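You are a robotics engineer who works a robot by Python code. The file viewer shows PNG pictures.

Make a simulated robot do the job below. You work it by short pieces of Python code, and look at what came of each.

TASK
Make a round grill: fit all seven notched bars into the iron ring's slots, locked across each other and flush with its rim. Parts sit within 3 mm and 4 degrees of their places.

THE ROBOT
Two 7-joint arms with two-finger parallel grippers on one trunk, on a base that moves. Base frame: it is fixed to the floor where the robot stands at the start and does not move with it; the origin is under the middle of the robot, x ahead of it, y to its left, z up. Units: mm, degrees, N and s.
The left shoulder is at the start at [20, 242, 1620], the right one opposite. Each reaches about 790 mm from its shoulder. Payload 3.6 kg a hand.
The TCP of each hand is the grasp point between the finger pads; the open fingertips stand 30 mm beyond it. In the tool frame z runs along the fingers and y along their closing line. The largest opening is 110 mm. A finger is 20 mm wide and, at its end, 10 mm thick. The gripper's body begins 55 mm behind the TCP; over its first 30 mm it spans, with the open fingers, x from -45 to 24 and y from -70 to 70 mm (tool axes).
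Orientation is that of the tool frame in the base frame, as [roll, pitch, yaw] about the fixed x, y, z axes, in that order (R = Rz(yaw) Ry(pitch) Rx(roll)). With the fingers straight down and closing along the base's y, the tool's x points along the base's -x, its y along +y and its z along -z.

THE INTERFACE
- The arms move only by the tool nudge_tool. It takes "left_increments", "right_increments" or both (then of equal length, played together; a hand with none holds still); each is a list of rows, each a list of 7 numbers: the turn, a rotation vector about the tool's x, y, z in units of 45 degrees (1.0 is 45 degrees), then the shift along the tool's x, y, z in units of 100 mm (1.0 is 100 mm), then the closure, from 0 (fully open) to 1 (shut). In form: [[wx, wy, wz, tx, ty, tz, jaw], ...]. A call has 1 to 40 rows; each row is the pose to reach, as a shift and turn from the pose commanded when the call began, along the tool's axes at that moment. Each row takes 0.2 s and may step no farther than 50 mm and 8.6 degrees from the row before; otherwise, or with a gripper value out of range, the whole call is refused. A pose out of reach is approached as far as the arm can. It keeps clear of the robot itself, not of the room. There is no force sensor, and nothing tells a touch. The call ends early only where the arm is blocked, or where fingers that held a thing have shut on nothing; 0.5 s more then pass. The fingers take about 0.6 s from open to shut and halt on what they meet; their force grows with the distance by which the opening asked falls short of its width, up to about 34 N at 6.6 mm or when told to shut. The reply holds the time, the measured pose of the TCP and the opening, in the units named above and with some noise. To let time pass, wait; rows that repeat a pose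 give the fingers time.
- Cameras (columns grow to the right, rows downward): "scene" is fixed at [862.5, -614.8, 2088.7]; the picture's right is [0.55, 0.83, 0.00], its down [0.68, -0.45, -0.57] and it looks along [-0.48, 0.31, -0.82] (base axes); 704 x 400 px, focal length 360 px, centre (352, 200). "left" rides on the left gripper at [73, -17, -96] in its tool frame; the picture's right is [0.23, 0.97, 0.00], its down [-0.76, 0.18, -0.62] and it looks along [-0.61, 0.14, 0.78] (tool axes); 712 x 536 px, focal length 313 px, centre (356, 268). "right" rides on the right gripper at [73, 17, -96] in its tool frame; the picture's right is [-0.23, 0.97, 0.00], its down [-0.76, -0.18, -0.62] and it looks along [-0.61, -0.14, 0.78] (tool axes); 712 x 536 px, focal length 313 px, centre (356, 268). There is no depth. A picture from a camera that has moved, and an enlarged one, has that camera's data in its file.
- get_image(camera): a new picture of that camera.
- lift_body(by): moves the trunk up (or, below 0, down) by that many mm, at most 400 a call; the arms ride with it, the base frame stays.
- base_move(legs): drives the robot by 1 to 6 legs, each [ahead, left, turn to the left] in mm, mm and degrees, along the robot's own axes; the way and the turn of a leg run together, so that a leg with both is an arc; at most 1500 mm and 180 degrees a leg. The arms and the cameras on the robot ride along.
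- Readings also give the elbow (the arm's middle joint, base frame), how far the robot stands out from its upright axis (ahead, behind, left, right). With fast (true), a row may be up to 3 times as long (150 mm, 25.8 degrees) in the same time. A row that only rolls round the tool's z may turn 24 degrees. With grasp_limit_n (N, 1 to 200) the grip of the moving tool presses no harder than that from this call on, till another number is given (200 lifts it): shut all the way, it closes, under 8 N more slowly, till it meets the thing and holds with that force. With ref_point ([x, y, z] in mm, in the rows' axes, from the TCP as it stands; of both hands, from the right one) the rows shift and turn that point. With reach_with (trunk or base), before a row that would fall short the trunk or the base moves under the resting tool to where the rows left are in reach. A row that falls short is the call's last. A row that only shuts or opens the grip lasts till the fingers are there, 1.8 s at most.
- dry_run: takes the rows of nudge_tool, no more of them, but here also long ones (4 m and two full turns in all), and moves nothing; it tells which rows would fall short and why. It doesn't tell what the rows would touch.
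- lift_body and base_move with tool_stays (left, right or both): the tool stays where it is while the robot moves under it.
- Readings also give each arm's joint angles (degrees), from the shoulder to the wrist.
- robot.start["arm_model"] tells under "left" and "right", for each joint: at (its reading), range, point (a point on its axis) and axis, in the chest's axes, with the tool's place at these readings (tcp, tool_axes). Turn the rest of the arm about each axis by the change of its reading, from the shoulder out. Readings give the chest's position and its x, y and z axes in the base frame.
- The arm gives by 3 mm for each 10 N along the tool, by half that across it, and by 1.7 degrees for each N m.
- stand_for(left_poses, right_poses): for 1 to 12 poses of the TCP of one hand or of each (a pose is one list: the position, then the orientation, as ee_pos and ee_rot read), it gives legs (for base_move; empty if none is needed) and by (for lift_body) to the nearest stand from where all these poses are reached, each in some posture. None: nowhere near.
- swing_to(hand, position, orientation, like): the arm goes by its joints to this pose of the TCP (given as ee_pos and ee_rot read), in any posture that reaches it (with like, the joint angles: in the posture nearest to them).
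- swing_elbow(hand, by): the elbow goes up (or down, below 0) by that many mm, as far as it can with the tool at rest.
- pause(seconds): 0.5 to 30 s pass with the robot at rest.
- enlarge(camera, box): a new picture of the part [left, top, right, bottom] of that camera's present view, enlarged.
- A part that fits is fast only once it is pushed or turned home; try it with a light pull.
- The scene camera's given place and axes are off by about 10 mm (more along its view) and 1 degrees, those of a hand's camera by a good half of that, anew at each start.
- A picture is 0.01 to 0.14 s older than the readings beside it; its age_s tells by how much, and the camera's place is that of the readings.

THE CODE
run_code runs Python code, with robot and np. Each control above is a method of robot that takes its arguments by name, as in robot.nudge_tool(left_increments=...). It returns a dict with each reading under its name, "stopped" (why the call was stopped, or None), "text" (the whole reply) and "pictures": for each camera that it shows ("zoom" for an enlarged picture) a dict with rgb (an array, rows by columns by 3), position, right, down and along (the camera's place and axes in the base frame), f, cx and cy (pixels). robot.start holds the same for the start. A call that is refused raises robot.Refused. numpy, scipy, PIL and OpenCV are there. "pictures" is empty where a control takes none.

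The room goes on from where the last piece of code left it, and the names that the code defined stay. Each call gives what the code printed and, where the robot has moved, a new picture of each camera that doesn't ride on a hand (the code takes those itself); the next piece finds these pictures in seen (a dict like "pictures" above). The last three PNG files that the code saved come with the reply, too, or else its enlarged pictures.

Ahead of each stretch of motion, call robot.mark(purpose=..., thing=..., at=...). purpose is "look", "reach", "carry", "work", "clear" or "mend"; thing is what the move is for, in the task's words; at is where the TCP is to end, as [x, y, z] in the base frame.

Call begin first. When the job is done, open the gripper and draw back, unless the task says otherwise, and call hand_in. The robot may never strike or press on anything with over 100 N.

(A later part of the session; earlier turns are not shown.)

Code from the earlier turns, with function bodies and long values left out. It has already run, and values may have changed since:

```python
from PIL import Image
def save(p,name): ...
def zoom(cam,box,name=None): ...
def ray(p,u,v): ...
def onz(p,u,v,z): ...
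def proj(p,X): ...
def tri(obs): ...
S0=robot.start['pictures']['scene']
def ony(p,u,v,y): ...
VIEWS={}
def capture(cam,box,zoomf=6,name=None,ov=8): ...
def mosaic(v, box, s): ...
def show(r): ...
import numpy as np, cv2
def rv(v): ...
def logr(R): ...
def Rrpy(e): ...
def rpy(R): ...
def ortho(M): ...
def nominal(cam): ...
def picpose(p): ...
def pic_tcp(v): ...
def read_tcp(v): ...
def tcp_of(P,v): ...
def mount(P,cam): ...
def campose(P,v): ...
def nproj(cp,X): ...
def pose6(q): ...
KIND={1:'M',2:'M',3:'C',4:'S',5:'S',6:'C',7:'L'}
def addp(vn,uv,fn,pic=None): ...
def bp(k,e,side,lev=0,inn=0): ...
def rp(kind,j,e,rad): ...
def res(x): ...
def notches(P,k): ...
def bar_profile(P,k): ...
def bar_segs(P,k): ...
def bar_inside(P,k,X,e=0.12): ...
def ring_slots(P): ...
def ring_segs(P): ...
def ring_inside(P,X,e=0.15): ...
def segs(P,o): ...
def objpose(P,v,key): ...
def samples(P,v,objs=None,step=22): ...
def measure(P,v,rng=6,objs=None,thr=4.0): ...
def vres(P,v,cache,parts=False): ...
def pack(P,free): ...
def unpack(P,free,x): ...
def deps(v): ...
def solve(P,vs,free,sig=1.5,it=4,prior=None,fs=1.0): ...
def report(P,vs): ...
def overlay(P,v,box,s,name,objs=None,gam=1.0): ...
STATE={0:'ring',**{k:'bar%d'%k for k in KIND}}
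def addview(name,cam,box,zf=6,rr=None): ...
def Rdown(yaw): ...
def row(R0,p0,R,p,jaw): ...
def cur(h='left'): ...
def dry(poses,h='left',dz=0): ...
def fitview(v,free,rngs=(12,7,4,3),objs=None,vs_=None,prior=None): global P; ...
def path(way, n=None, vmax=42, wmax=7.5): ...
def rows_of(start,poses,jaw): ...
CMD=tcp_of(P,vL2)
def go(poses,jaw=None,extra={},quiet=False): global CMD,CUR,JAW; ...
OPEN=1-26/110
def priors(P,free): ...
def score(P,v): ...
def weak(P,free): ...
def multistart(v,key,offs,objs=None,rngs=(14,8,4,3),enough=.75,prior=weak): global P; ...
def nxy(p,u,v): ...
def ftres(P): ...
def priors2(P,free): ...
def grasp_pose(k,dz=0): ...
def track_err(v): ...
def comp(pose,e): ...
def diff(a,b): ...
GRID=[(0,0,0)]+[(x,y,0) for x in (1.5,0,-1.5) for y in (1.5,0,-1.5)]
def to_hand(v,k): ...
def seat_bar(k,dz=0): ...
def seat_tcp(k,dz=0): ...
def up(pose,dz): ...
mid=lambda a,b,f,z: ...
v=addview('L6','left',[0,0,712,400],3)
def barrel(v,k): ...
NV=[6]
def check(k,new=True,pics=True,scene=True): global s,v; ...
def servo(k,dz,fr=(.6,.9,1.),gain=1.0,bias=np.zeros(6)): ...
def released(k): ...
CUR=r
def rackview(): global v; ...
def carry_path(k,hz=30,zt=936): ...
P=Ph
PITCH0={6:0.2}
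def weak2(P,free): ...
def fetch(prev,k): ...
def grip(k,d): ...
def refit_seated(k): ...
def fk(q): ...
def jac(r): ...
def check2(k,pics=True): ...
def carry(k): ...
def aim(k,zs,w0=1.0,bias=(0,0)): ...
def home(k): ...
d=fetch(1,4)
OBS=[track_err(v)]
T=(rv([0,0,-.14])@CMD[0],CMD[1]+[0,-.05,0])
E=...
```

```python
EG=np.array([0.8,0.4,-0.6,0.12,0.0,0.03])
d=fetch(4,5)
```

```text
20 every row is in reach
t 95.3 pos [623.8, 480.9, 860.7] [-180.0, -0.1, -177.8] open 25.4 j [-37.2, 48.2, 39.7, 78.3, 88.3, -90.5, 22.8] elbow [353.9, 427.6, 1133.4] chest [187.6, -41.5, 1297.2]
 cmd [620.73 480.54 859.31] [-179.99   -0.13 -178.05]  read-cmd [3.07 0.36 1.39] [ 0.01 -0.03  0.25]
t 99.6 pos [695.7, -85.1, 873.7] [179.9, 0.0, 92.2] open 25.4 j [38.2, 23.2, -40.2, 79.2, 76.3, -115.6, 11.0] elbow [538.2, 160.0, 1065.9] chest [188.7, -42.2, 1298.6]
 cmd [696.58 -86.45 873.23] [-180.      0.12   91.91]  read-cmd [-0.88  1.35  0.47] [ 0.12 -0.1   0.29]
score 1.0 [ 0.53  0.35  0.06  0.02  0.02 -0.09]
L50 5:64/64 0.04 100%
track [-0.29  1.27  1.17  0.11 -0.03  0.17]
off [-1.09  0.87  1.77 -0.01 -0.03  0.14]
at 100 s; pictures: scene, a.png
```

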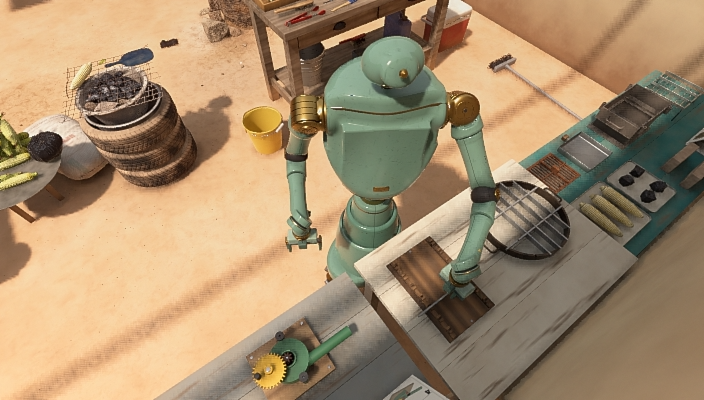

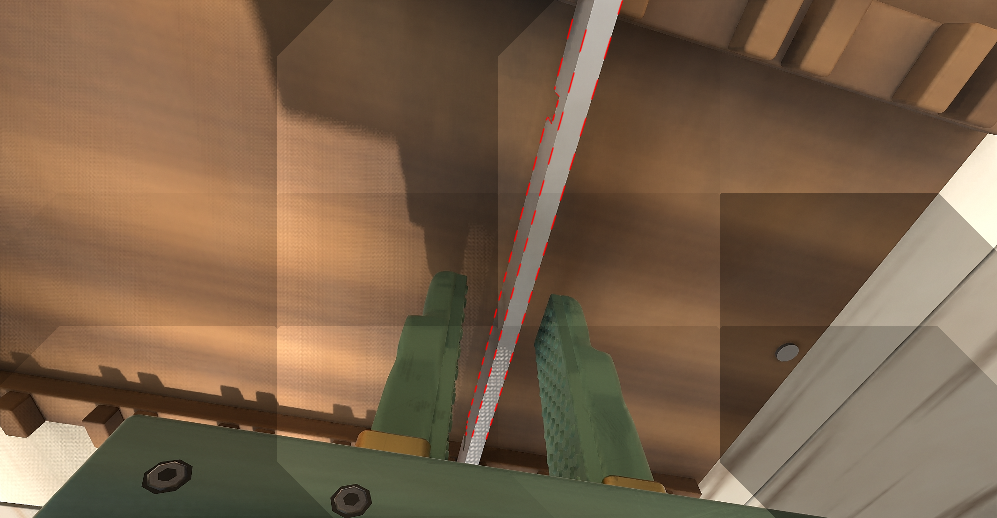

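```python
h5=to_hand(v,5)*[1,0,1,0,1,0]
T=(CMD[0],CMD[1]+[.75,0,0]);go([T,T],[.86,1.0],quiet=True)
P['hand5']=h5;STATE[5]='hand5';PITCH0[5]=h5[4]
NV[0]+=1;v=addview('L%d'%NV[0],'left',[280,0,520,330],3)
print(multistart(v,'hand5',[(0,0,0),(1,0,0),(-1,0,0),(0,0,1),(1,0,1)],objs=[5],enough=.97,prior=weak2),h5,P['hand5'])
P['hand5'][[1,3,5]]=[0,0,-.07]
ES=np.array([1.7,0.6,0.2,0.0,0.05,0.0])
E=carry(5);OBS=[track_err(v)]
```

```text
t 100.6 pos [698.6, -84.6, 873.3] [180.0, 0.0, 92.1] open 4.6 j [38.4, 23.0, -40.2, 78.7, 76.2, -115.4, 10.6] elbow [537.4, 159.3, 1066.1] chest [188.5, -41.9, 1298.6]
 cmd [697.33 -86.45 873.23] [-180.      0.12   91.91]  read-cmd [1.27 1.85 0.07] [0.12 0.   0.19]
1.0 [ -0.91  -0.   -10.77   0.    -0.01  -0.  ] [ -0.31   0.   -10.29   0.01  -0.03  -0.08]
19 every row is in reach
t 104.7 pos [628.5, 270.7, 894.3] [179.8, 0.2, -177.9] open 4.6 j [-35.8, 61.8, 17.3, 111.8, 86.2, -90.7, 70.4] elbow [406.3, 431.8, 1173.8] chest [188.8, -41.8, 1298.4]
 cmd [627.14 272.24 894.7 ] [-180.      0.08 -177.99]  read-cmd [ 1.36 -1.54 -0.4 ] [ 0.21 -0.11  0.09]
in1 [  -0.2   -51.63   -0.04   -0.02   -0.04 -179.95]
in2 [   0.04   51.78   -0.13    0.03    0.07 -180.01]
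in3 [-59.97  -0.01  -0.07  -0.08   0.    89.89]
in4 [   0.51  103.65   -0.01    0.03   -0.05 -179.87]
in6 [60.01 -0.01  0.03  0.04  0.   89.89]
in7 [   0.11   -0.02   -0.     -0.03   -0.04 -179.82]
L52 0:139/141 0.11 96% 1:54/55 0.08 98% 2:40/42 0.05 100% 3:88/89 0.11 98% 4:23/24 0.09 100% 6:76/79 0.05 98% 7:58/60 0.05 100% 5:38/38 0.17 100%
S52 0:444/463 0.10 99% 1:33/33 0.11 96% 2:30/33 0.08 96% 3:30/32 0.20 90% 4:20/22 0.14 100% 6:51/54 0.15 96% 7:29/34 0.08 100% 5:35/40 0.15 97%
hand [ -0.36   0.01 -10.    -0.01  -0.05  -0.07] v [-0.03 -0.06  0.31  0.04  0.03 -0.04]
track [ 1.85 -1.67  0.89  0.28 -0.08  0.02] off [ 0.21 -2.28 29.97  0.29 -0.11  0.02]
bar5 vs seat: along -0.18  across ends 2.14 2.23  height ends 30.27 29.68  rpy [-0.28  0.12  0.02]
ring shift seen by scene [-0.05 -0.06  0.01]
at 105 s; pictures: scene, a.png, b.png
```

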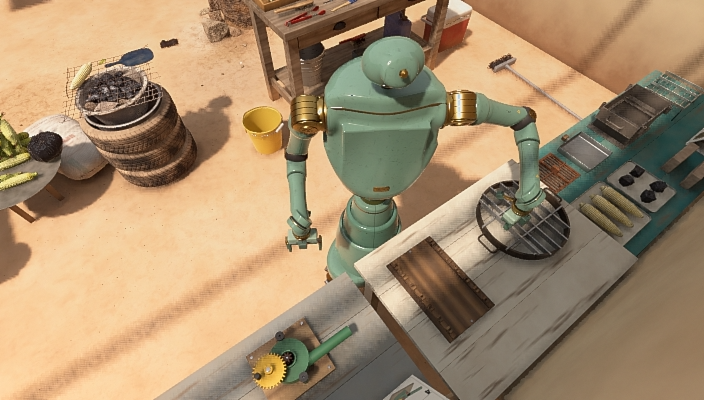

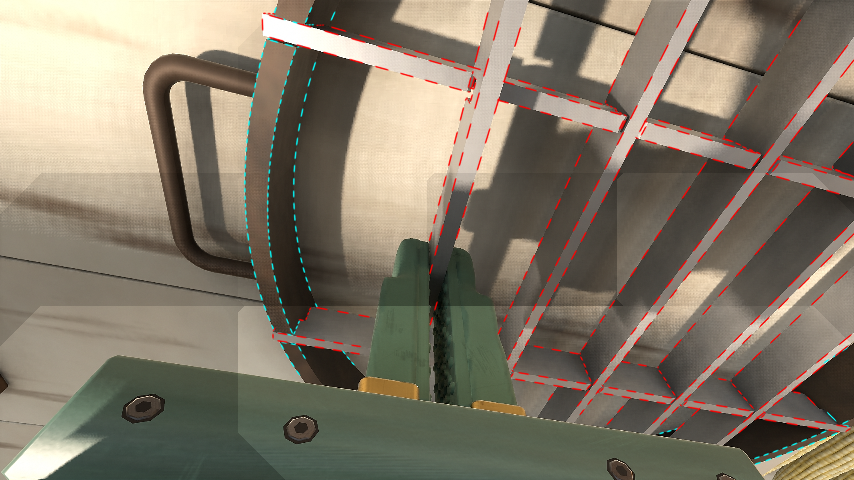

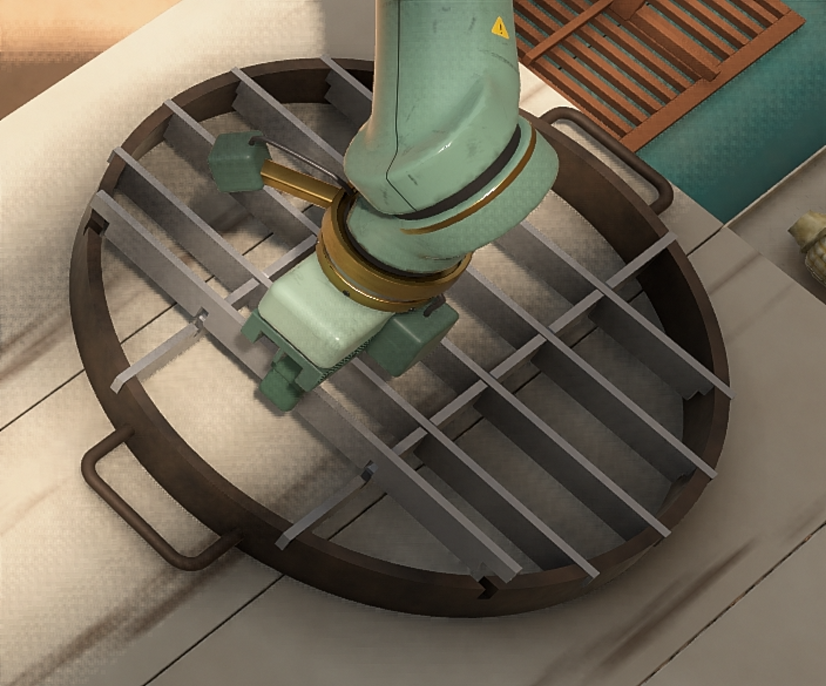

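```python
aim(5,[27.6,26.2],w0=1.0,bias=(-.15,.15));E=check2(5);OBS.append(track_err(v))
```

```text
t 105.4 pos [628.1, 274.9, 890.9] [179.8, 0.2, -177.9] open 4.6 j [-35.9, 61.3, 17.2, 111.1, 85.7, -90.2, 69.4] elbow [403.9, 434.8, 1169.1] chest [188.8, -41.7, 1298.4]
 cmd [626.85 273.53 891.38] [-179.85    0.03 -178.  ]  read-cmd [ 1.25  1.37 -0.48] [ 0.35 -0.16  0.1 ]
in1 [  -0.19  -51.63   -0.03   -0.02   -0.06 -179.94]
in2 [   0.03   51.75   -0.1     0.01    0.07 -180.01]
in3 [-59.99  -0.    -0.09  -0.1    0.    89.89]
in4 [   0.48  103.68   -0.04    0.01   -0.02 -179.89]
in6 [60.   -0.01  0.04  0.03  0.   89.9 ]
in7 [   0.09    0.     -0.03   -0.02   -0.01 -179.84]
L53 0:135/139 0.13 96% 1:56/56 0.09 100% 2:38/41 0.05 100% 3:86/90 0.13 96% 4:21/22 0.10 100% 6:76/81 0.06 100% 7:57/58 0.06 100% 5:36/36 0.14 100%
S53 0:441/465 0.10 99% 1:34/34 0.12 97% 2:30/33 0.09 96% 3:30/32 0.19 90% 4:20/22 0.17 100% 6:53/54 0.17 94% 7:30/35 0.07 100% 5:38/40 0.23 92%
hand [-0.35  0.01 -9.91 -0.   -0.06 -0.05] v [ 0.31 -0.92  0.51  0.05  0.04 -0.09]
track [ 1.58  0.31  0.26  0.41 -0.1   0.  ] off [-0.36  1.   26.12  0.26 -0.07  0.01]
bar5 vs seat: along 0.30  across ends -1.13 -1.09  height ends 26.32 25.93  rpy [-0.26  0.08  0.01]
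ring shift seen by scene [-0.05 -0.06 -0.  ]
at 105 s; pictures: scene, a.png, b.png
```

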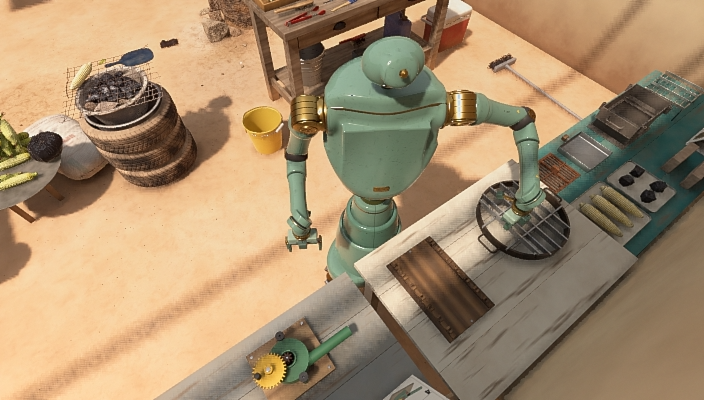

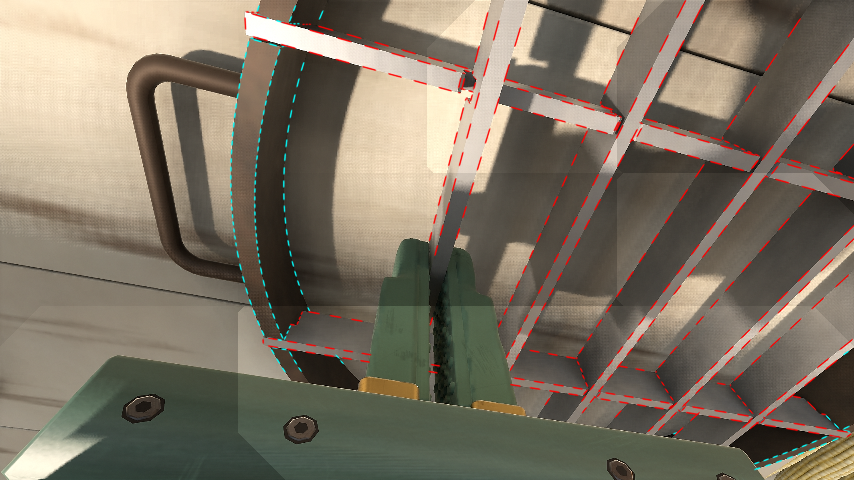

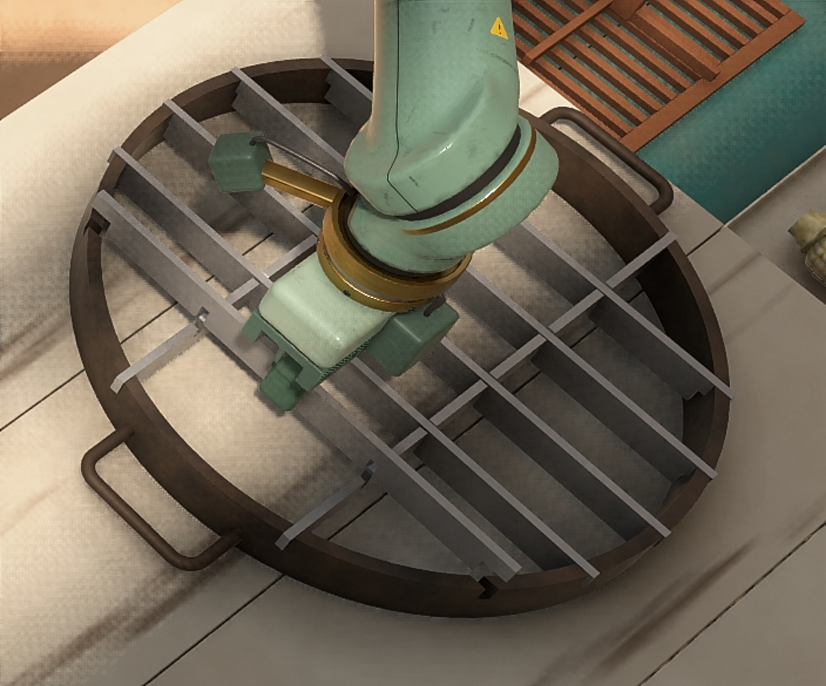

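```python
T=(CMD[0],CMD[1]+[.1,-.75,0])
go([up(T,-1.4),up(T,-4.2),up(T,-8.2),up(T,-11)],quiet=True);E=check2(5)
```

```text
t 106.7 pos [628.3, 273.1, 881.5] [-179.8, -0.1, -178.1] open 4.6 j [-34.1, 60.6, 14.8, 109.6, 84.8, -88.9, 68.2] elbow [402.3, 432.5, 1164.2] chest [188.8, -41.7, 1298.4]
 cmd [626.95 272.78 880.38] [-179.85    0.03 -178.  ]  read-cmd [1.35 0.32 1.12] [-0.06  0.13 -0.1 ]
in1 [  -0.19  -51.54   -0.18    0.02   -0.08 -179.92]
in2 [   0.05   51.73   -0.08    0.03    0.04 -179.99]
in3 [-59.97  -0.02  -0.07  -0.09   0.    89.89]
in4 [   0.49  103.73   -0.07    0.01    0.02 -179.94]
in6 [60.01 -0.03  0.04  0.05  0.   89.88]
in7 [   0.1     0.01   -0.03   -0.02   -0.   -179.86]
L54 0:122/127 0.17 96% 1:55/56 0.08 100% 2:29/32 0.04 100% 3:88/92 0.14 97% 4:16/18 0.09 100% 6:63/68 0.06 100% 7:55/57 0.07 100% 5:34/34 0.10 100%
S54 0:442/465 0.10 98% 1:31/33 0.11 96% 2:31/33 0.08 100% 3:28/28 0.17 78% 4:20/22 0.17 100% 6:49/52 0.20 93% 7:31/34 0.09 96% 5:34/35 0.12 97%
hand [ -0.41  -0.   -10.3   -0.01  -0.04  -0.08] v [-0.17 -0.1   0.1   0.03  0.02  0.01]
track [ 1.34 -0.2   1.17 -0.01  0.15 -0.04] off [-0.44 -0.25 15.64 -0.15  0.16 -0.05]
bar5 vs seat: along 0.51  across ends 0.42 0.16  height ends 15.24 16.05  rpy [ 0.14 -0.17 -0.05]
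ring shift seen by scene [-0.05 -0.05  0.01]
at 107 s; pictures: scene, a.png, b.png
```

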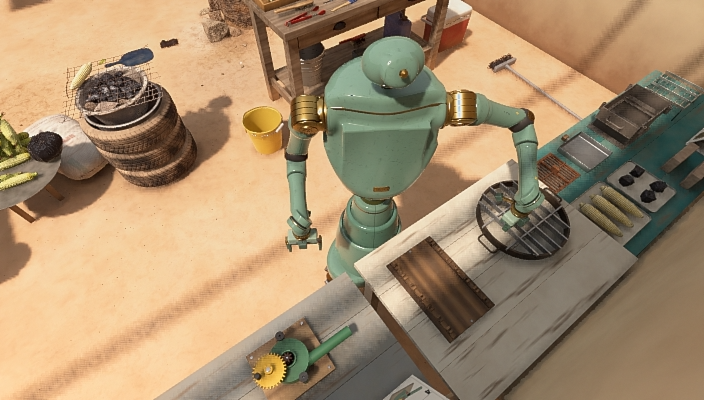

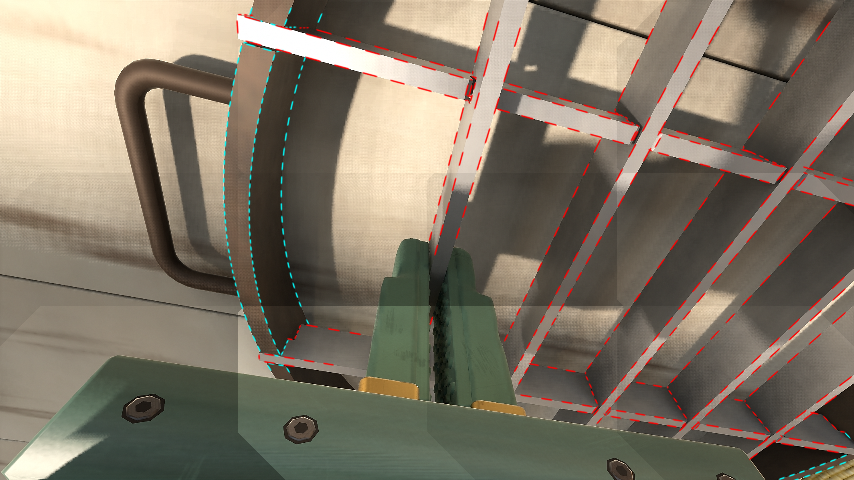

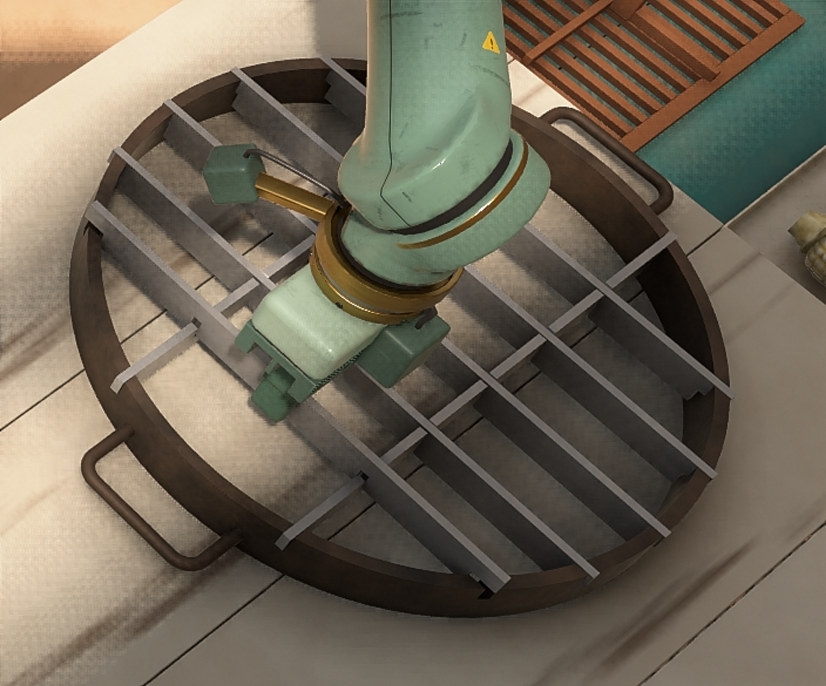

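```python
T=(CMD[0],CMD[1]+[.1,.15,0])
go([up(T,-1.4),up(T,-3.),up(T,-4.6),up(T,-6.3)],quiet=True);E=check2(5)
if E[:,2].max()<10.8: E=home(5)
```

```text
t 108.0 pos [629.1, 273.6, 875.2] [-179.9, -0.3, -178.0] open 4.6 j [-32.9, 60.3, 13.4, 108.3, 84.3, -88.3, 67.3] elbow [401.2, 429.2, 1157.9] chest [188.7, -42.0, 1298.4]
 cmd [627.05 272.93 874.08] [-179.85    0.03 -178.  ]  read-cmd [2.05 0.67 1.12] [ 0.04  0.33 -0.  ]
in1 [  -0.2   -51.58   -0.16    0.02    0.   -179.98]
in2 [   0.05   51.74   -0.09    0.04    0.04 -179.99]
in3 [-59.95   0.02  -0.05   0.01  -0.01  89.88]
in4 [   0.49  103.72   -0.07    0.01    0.04 -179.97]
in6 [60.01  0.02  0.03  0.04 -0.01 89.88]
in7 [   0.11   -0.01   -0.02   -0.02    0.   -179.87]
L55 0:114/121 0.16 98% 1:58/60 0.05 100% 2:25/29 0.04 100% 3:83/87 0.11 98% 4:16/18 0.09 100% 6:46/48 0.07 97% 7:53/55 0.05 100% 5:35/36 0.09 100%
S55 0:446/466 0.10 98% 1:32/32 0.12 96% 2:30/32 0.08 96% 3:27/27 0.26 85% 4:20/22 0.16 100% 6:49/52 0.17 93% 7:33/35 0.11 84% 5:29/31 0.11 96%
hand [ -0.4    0.   -10.26  -0.01  -0.03  -0.07] v [ 0.17 -0.22  0.51 -0.02 -0.03 -0.06]
track [ 2.06  0.46  1.13 -0.03  0.33  0.01] off [ 0.37  0.55  9.35 -0.16  0.32 -0.01]
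bar5 vs seat: along -0.26  across ends -0.46 -0.50  height ends 8.55 10.14  rpy [ 0.15 -0.33 -0.01]
ring shift seen by scene [-0.05 -0.05  0.  ]
t 109.1 pos [629.1, 274.7, 866.3] [-179.9, -0.1, -178.0] open 4.6 j [-31.3, 59.4, 11.3, 107.0, 82.5, -87.3, 66.5] elbow [403.6, 425.4, 1155.9] chest [187.8, -42.2, 1298.0]
 cmd [626.9  272.71 862.24] [-179.85    0.03 -177.99]  read-cmd [2.2  1.99 4.06] [ 0.04  0.13 -0.01]
in1 [  -0.18  -51.53   -0.2     0.05    0.01 -179.99]
in2 [   0.07   51.75   -0.11    0.05   -0.03 -179.93]
in3 [-60.01   0.    -0.01  -0.05  -0.01  89.88]
in4 [   0.51  103.68   -0.06    0.07   -0.09 -179.83]
in6 [59.97  0.02 -0.01  0.01  0.01 89.87]
in7 [   0.13    0.08   -0.11    0.04   -0.01 -179.87]
L56 0:115/122 0.17 98% 1:57/60 0.06 100% 2:21/24 0.03 100% 3:85/90 0.12 100% 4:14/15 0.09 100% 6:28/28 0.12 89% 7:49/50 0.04 100% 5:30/31 0.12 100%
S56 0:447/467 0.11 98% 1:31/32 0.12 96% 2:29/31 0.11 100% 3:27/27 0.25 81% 4:19/22 0.14 100% 6:48/50 0.16 95% 7:31/34 0.10 90% 5:28/30 0.10 92%
hand [ -0.37   0.   -10.27  -0.01   0.03  -0.06] v [-0.45 -1.68 -0.19 -0.02 -0.04 -0.03]
track [ 1.64  0.19  3.54  0.05  0.1  -0.04] off [-0.24  0.06 -0.11 -0.09  0.04 -0.03]
bar5 vs seat: along 0.25  across ends 0.04 -0.11  height ends -0.21 -0.01  rpy [ 0.09 -0.04 -0.03]
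ring shift seen by scene [-0.05 -0.04 -0.01]
at 109 s; pictures: scene, a.png, b.png
```

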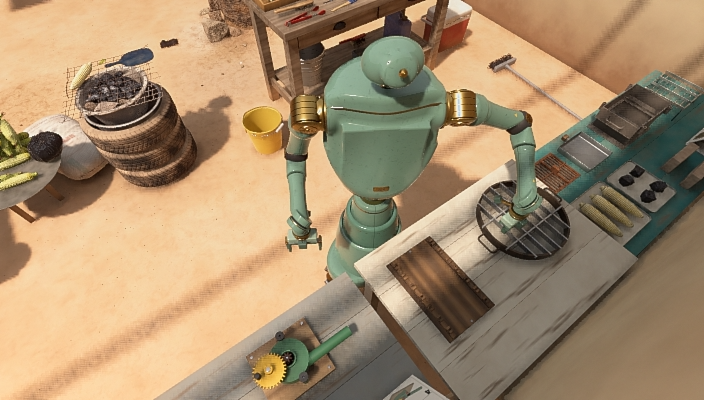

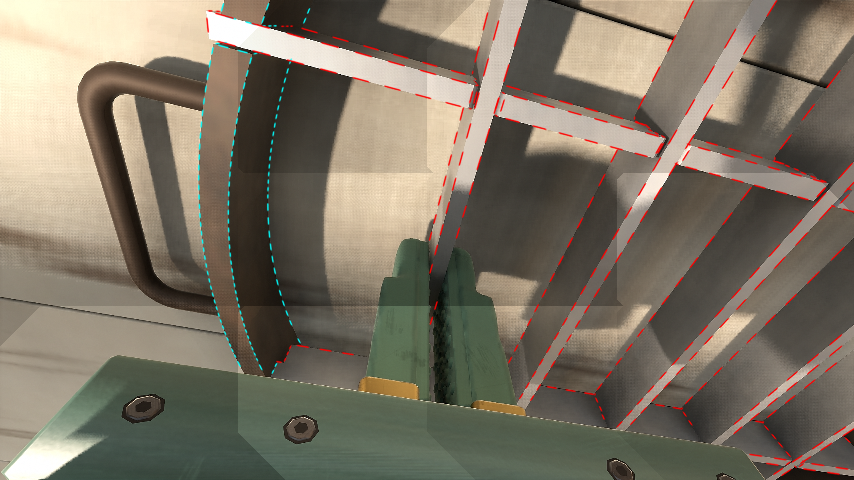

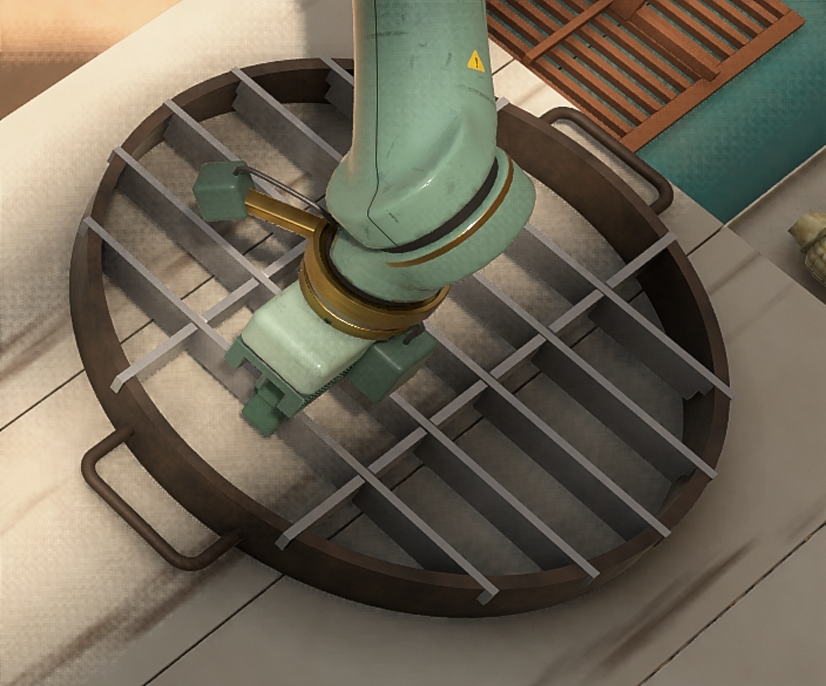

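```python
END=(Rdown(165),np.array([590,90,1000.]))
pl=path([CMD,up(CMD,40),mid(CMD,END,.2,950),END])
jw=[OPEN if p[2]<945 else 0. for R,p in pl]
t=robot.dry_run(left_increments=rows_of(CMD,pl,jw))['text'];print(t,np.array([p for R,p in pl]),jw);assert t.startswith('every')
robot.mark(purpose='clear',thing='finished round grill',at=END[1].tolist())
go([CMD],OPEN,quiet=True);released(5);assert CUR['left_opening']>22
go(pl,np.array(jw))
s=addview('Send','scene',[466,172,584,270],6)
v=addview('Lend','left',[380,0,712,380],4)
allo=list(range(8));print(multistart(v,'v_Lend',GRID,objs=allo))
ins=['in%d'%k for k in KIND]
fitview(v,ins+['v_Lend'],(5,3),objs=allo,vs_=[v,s],prior=weak2);report(P,[v,s])
for k in KIND: barrel(s,k)
save(mosaic(s,[466,172,584,270],10),'a.png');save(v['full'],'b.png')
now=robot.get_image(camera='scene')['pictures']['scene']['rgb']
Image.fromarray(np.vstack([np.asarray(S0['rgb'],'uint8'),np.asarray(now,'uint8')])).save('c.png')
```

```text
every row is in reach [[ 626.9   272.71  878.63]
 [ 626.57  271.04  911.21]
 [ 621.5   245.93  942.62]
 [ 614.71  212.36  965.05]
 [ 607.41  176.22  982.86]
 [ 599.66  137.84  994.82]
 [ 593.24  106.05  999.43]
 [ 590.     90.   1000.  ]] [0.7636363636363637, 0.7636363636363637, 0.7636363636363637, 0.0, 0.0, 0.0, 0.0, 0.0]
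t 109.7 pos [627.2, 274.5, 862.9] [-179.9, -0.1, -178.0] open 25.6 j [-31.1, 59.1, 10.9, 106.7, 82.2, -87.0, 66.3] elbow [402.7, 425.5, 1149.9] chest [187.7, -41.8, 1297.4]
 cmd [626.9  272.71 862.24] [-179.85    0.03 -177.99]  read-cmd [0.3  1.79 0.66] [ 0.04  0.13 -0.01]
None clock: 112.6
left_ee_pos: [589.9, 88.8, 1002.2]
left_ee_rot: [180.0, 0.1, 164.8]
left_opening: 109.6
left_joint angles: [-49.7, 119.4, 21.7, 133.2, 94.5, -61.9, 97.6]
left_elbow: [586.5, 315.5, 1372.0]
right_ee_pos: [220.1, -406.9, 774.2]
right_ee_rot: [-179.9, 0.0, 150.3]
right_opening: 109.8
right_joint angles: [-20.3, 13.1, 1.1, 111.5, 45.8, -105.5, 37.1]
right_elbow: [-34.4, -274.6, 1004.4]
left joints allow a turn about the tool's z of: [270.0, -70.0]
trunk travel left (down, up): [-411.0, 352.0]
robot x, y, heading: [168.2, -30.6, -29.9]
stands out: [362.0, 307.0, 586.0, 370.0]
chest position: [187.7, -41.9, 1297.7]
chest axes: [[0.8659, -0.4957, -0.0669], [0.4968, 0.8679, -0.0001], [0.0581, -0.0332, 0.9978]]
 cmd [ 590.   90. 1000.] [180.   0. 165.]  read-cmd [-0.1 -1.2  2.2] [-0.03 -0.1  -0.2 ]
0.9248291571753986
Lend 0:149/159 0.07 97% 1:64/66 0.07 100% 2:16/16 0.08 100% 3:46/47 0.12 100% 5:59/62 0.07 100% 6:40/50 0.06 100% 7:40/41 0.05 100%
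Send 0:370/392 0.11 95% 1:29/31 0.14 82% 2:30/31 0.08 100% 3:28/29 0.20 85% 4:27/28 0.08 96% 5:26/28 0.11 88% 6:44/49 0.19 95% 7:32/32 0.08 84%
bar1 vs seat: along 0.23  across ends -0.39 0.19  height ends 0.01 0.62  rpy [-0.11 -0.11  0.1 ]
bar2 vs seat: along -0.12  across ends 0.20 1.23  height ends -0.07 0.87  rpy [-0.01 -0.16  0.18]
bar3 vs seat: along -0.07  across ends 0.35 -0.38  height ends 0.18 0.06  rpy [-0.06  0.02 -0.13]
bar4 vs seat: along -0.78  across ends 2.77 3.15  height ends 2.76 3.03  rpy [-0.01 -0.06  0.08]
bar5 vs seat: along 0.25  across ends -0.14 0.18  height ends -0.35 0.48  rpy [-0.06 -0.17  0.07]
bar6 vs seat: along -0.13  across ends 0.46 -0.28  height ends 0.21 0.16  rpy [ 0.1   0.01 -0.13]
bar7 vs seat: along -0.15  across ends -0.28 0.60  height ends 0.09 0.25  rpy [-0.09 -0.03  0.15]
at 113 s; pictures: scene, a.png, b.png, c.png
```

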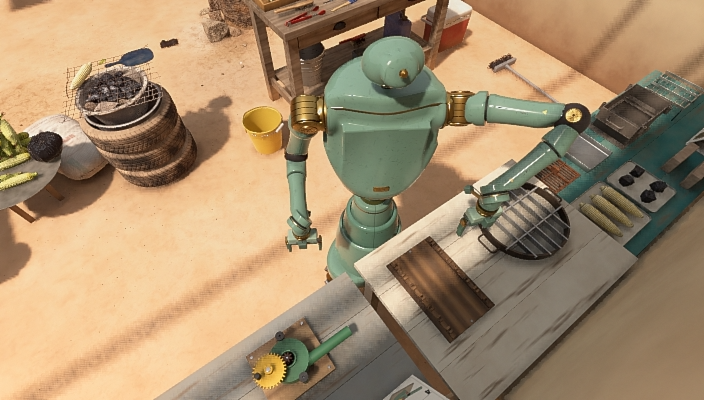

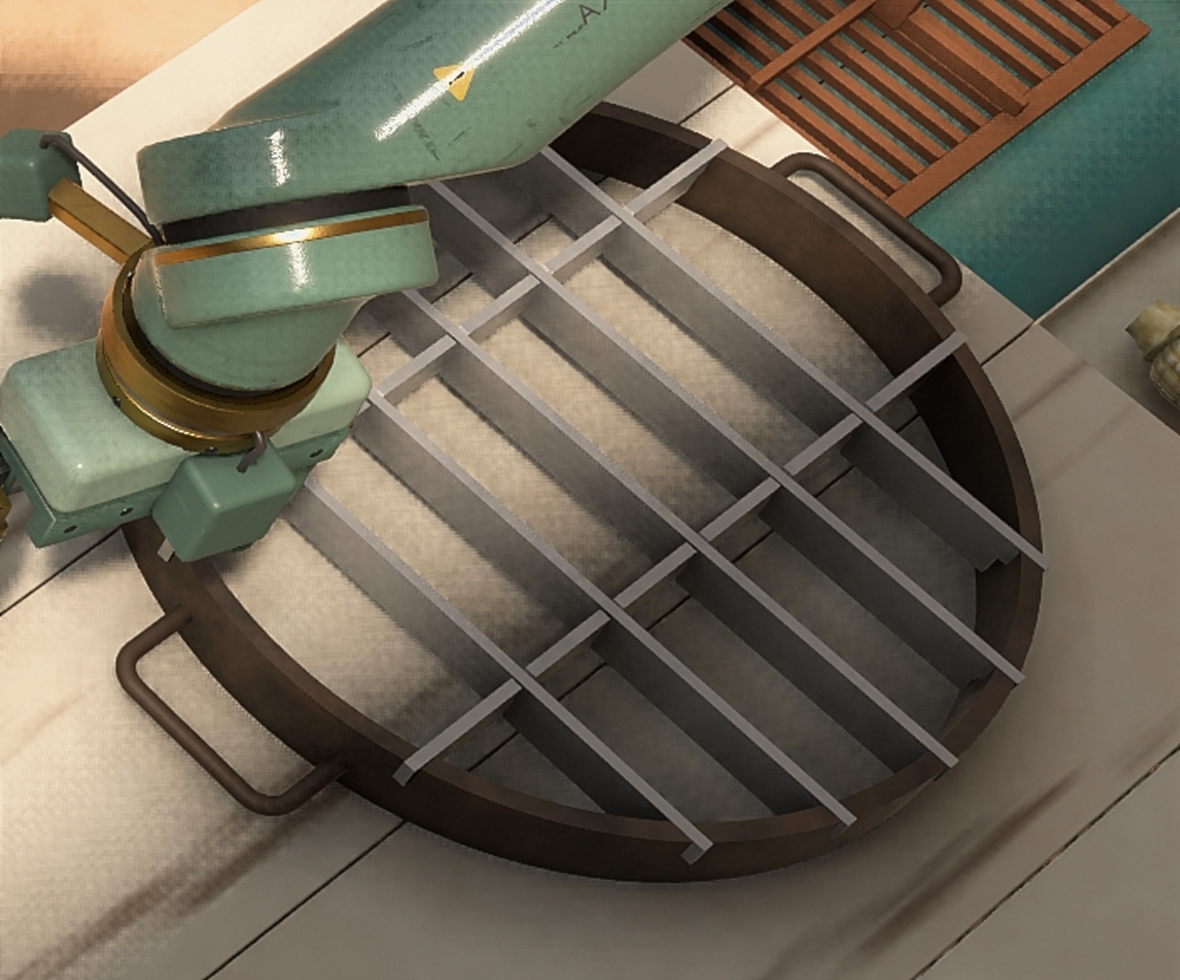

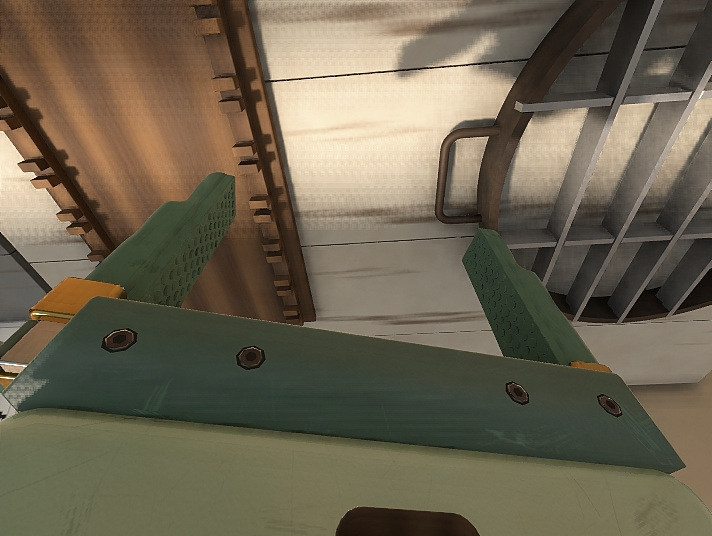

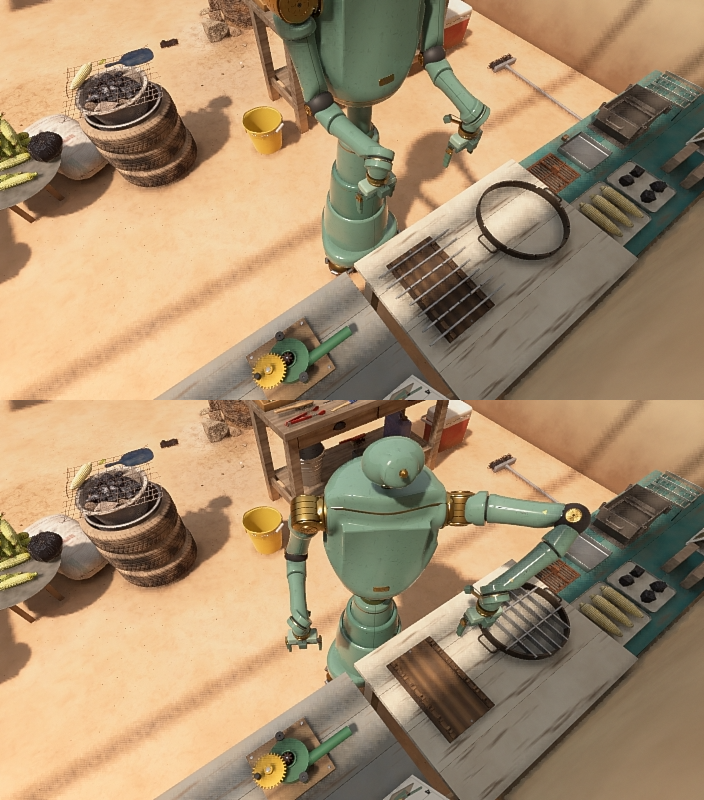

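```python
P['in4']=np.array([0.51,103.68,-0.06,0.07,-0.09,-179.83])
for n in ('S52','S55','S56','Send'):
    w=VIEWS[n];measure(P,w,4,[4]);r_=vres(P,w,{},True)[4]
    Q,_=solve(P,[w],['in4'],prior=lambda Q,f:np.array([(Q['in4'][1]-103.68)/.02,(Q['in4'][5]+179.87)/.005]))
    print(n,'median residual px %.2f'%np.median(abs(r_)),'fit with the bar in its slots',Q['in4'])
box=[515,180,580,240]
Image.fromarray(np.hstack([mosaic(VIEWS['S56'],box,10)['rgb'],mosaic(VIEWS['Send'],box,10)['rgb']])).save('a.png')
```

```text
S52 median residual px 0.17 fit with the bar in its slots [   0.6   103.68    0.01   -0.03   -0.13 -179.87]
S55 median residual px 0.17 fit with the bar in its slots [   0.61  103.68   -0.      0.03   -0.12 -179.87]
S56 median residual px 0.13 fit with the bar in its slots [   0.59  103.68   -0.04    0.31   -0.08 -179.87]
Send median residual px 0.12 fit with the bar in its slots [   0.54  103.68    0.01    0.13   -0.13 -179.87]
at 113 s; pictures: a.png
```

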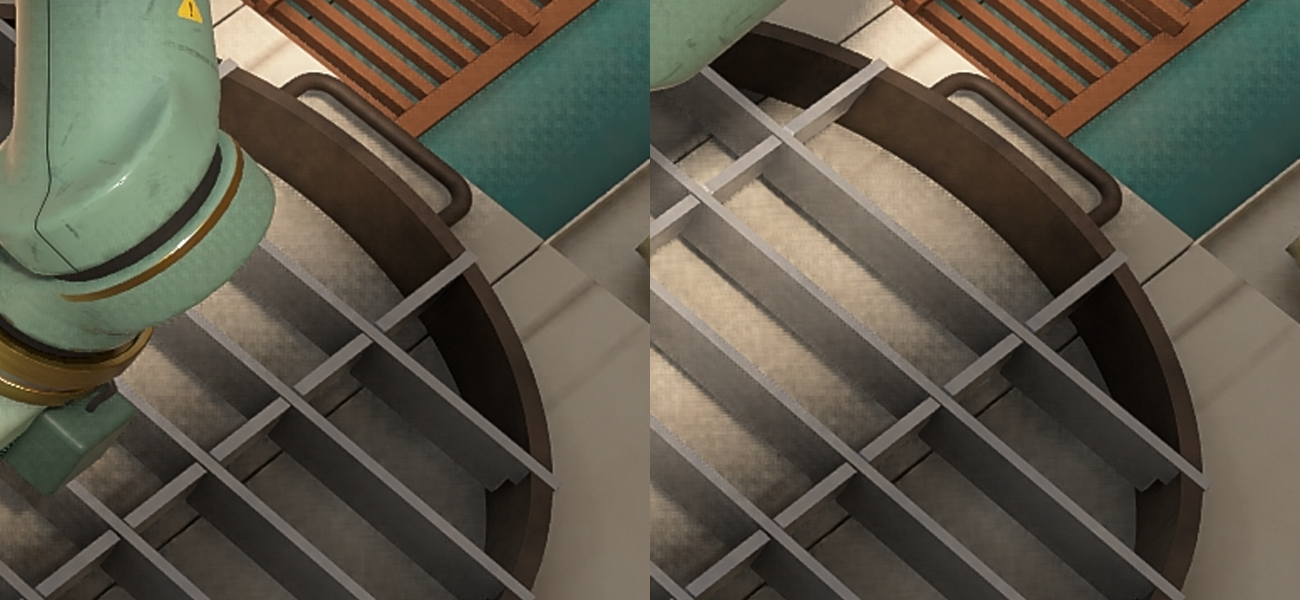

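Request:
hand_in()

```text
Handed in.
```

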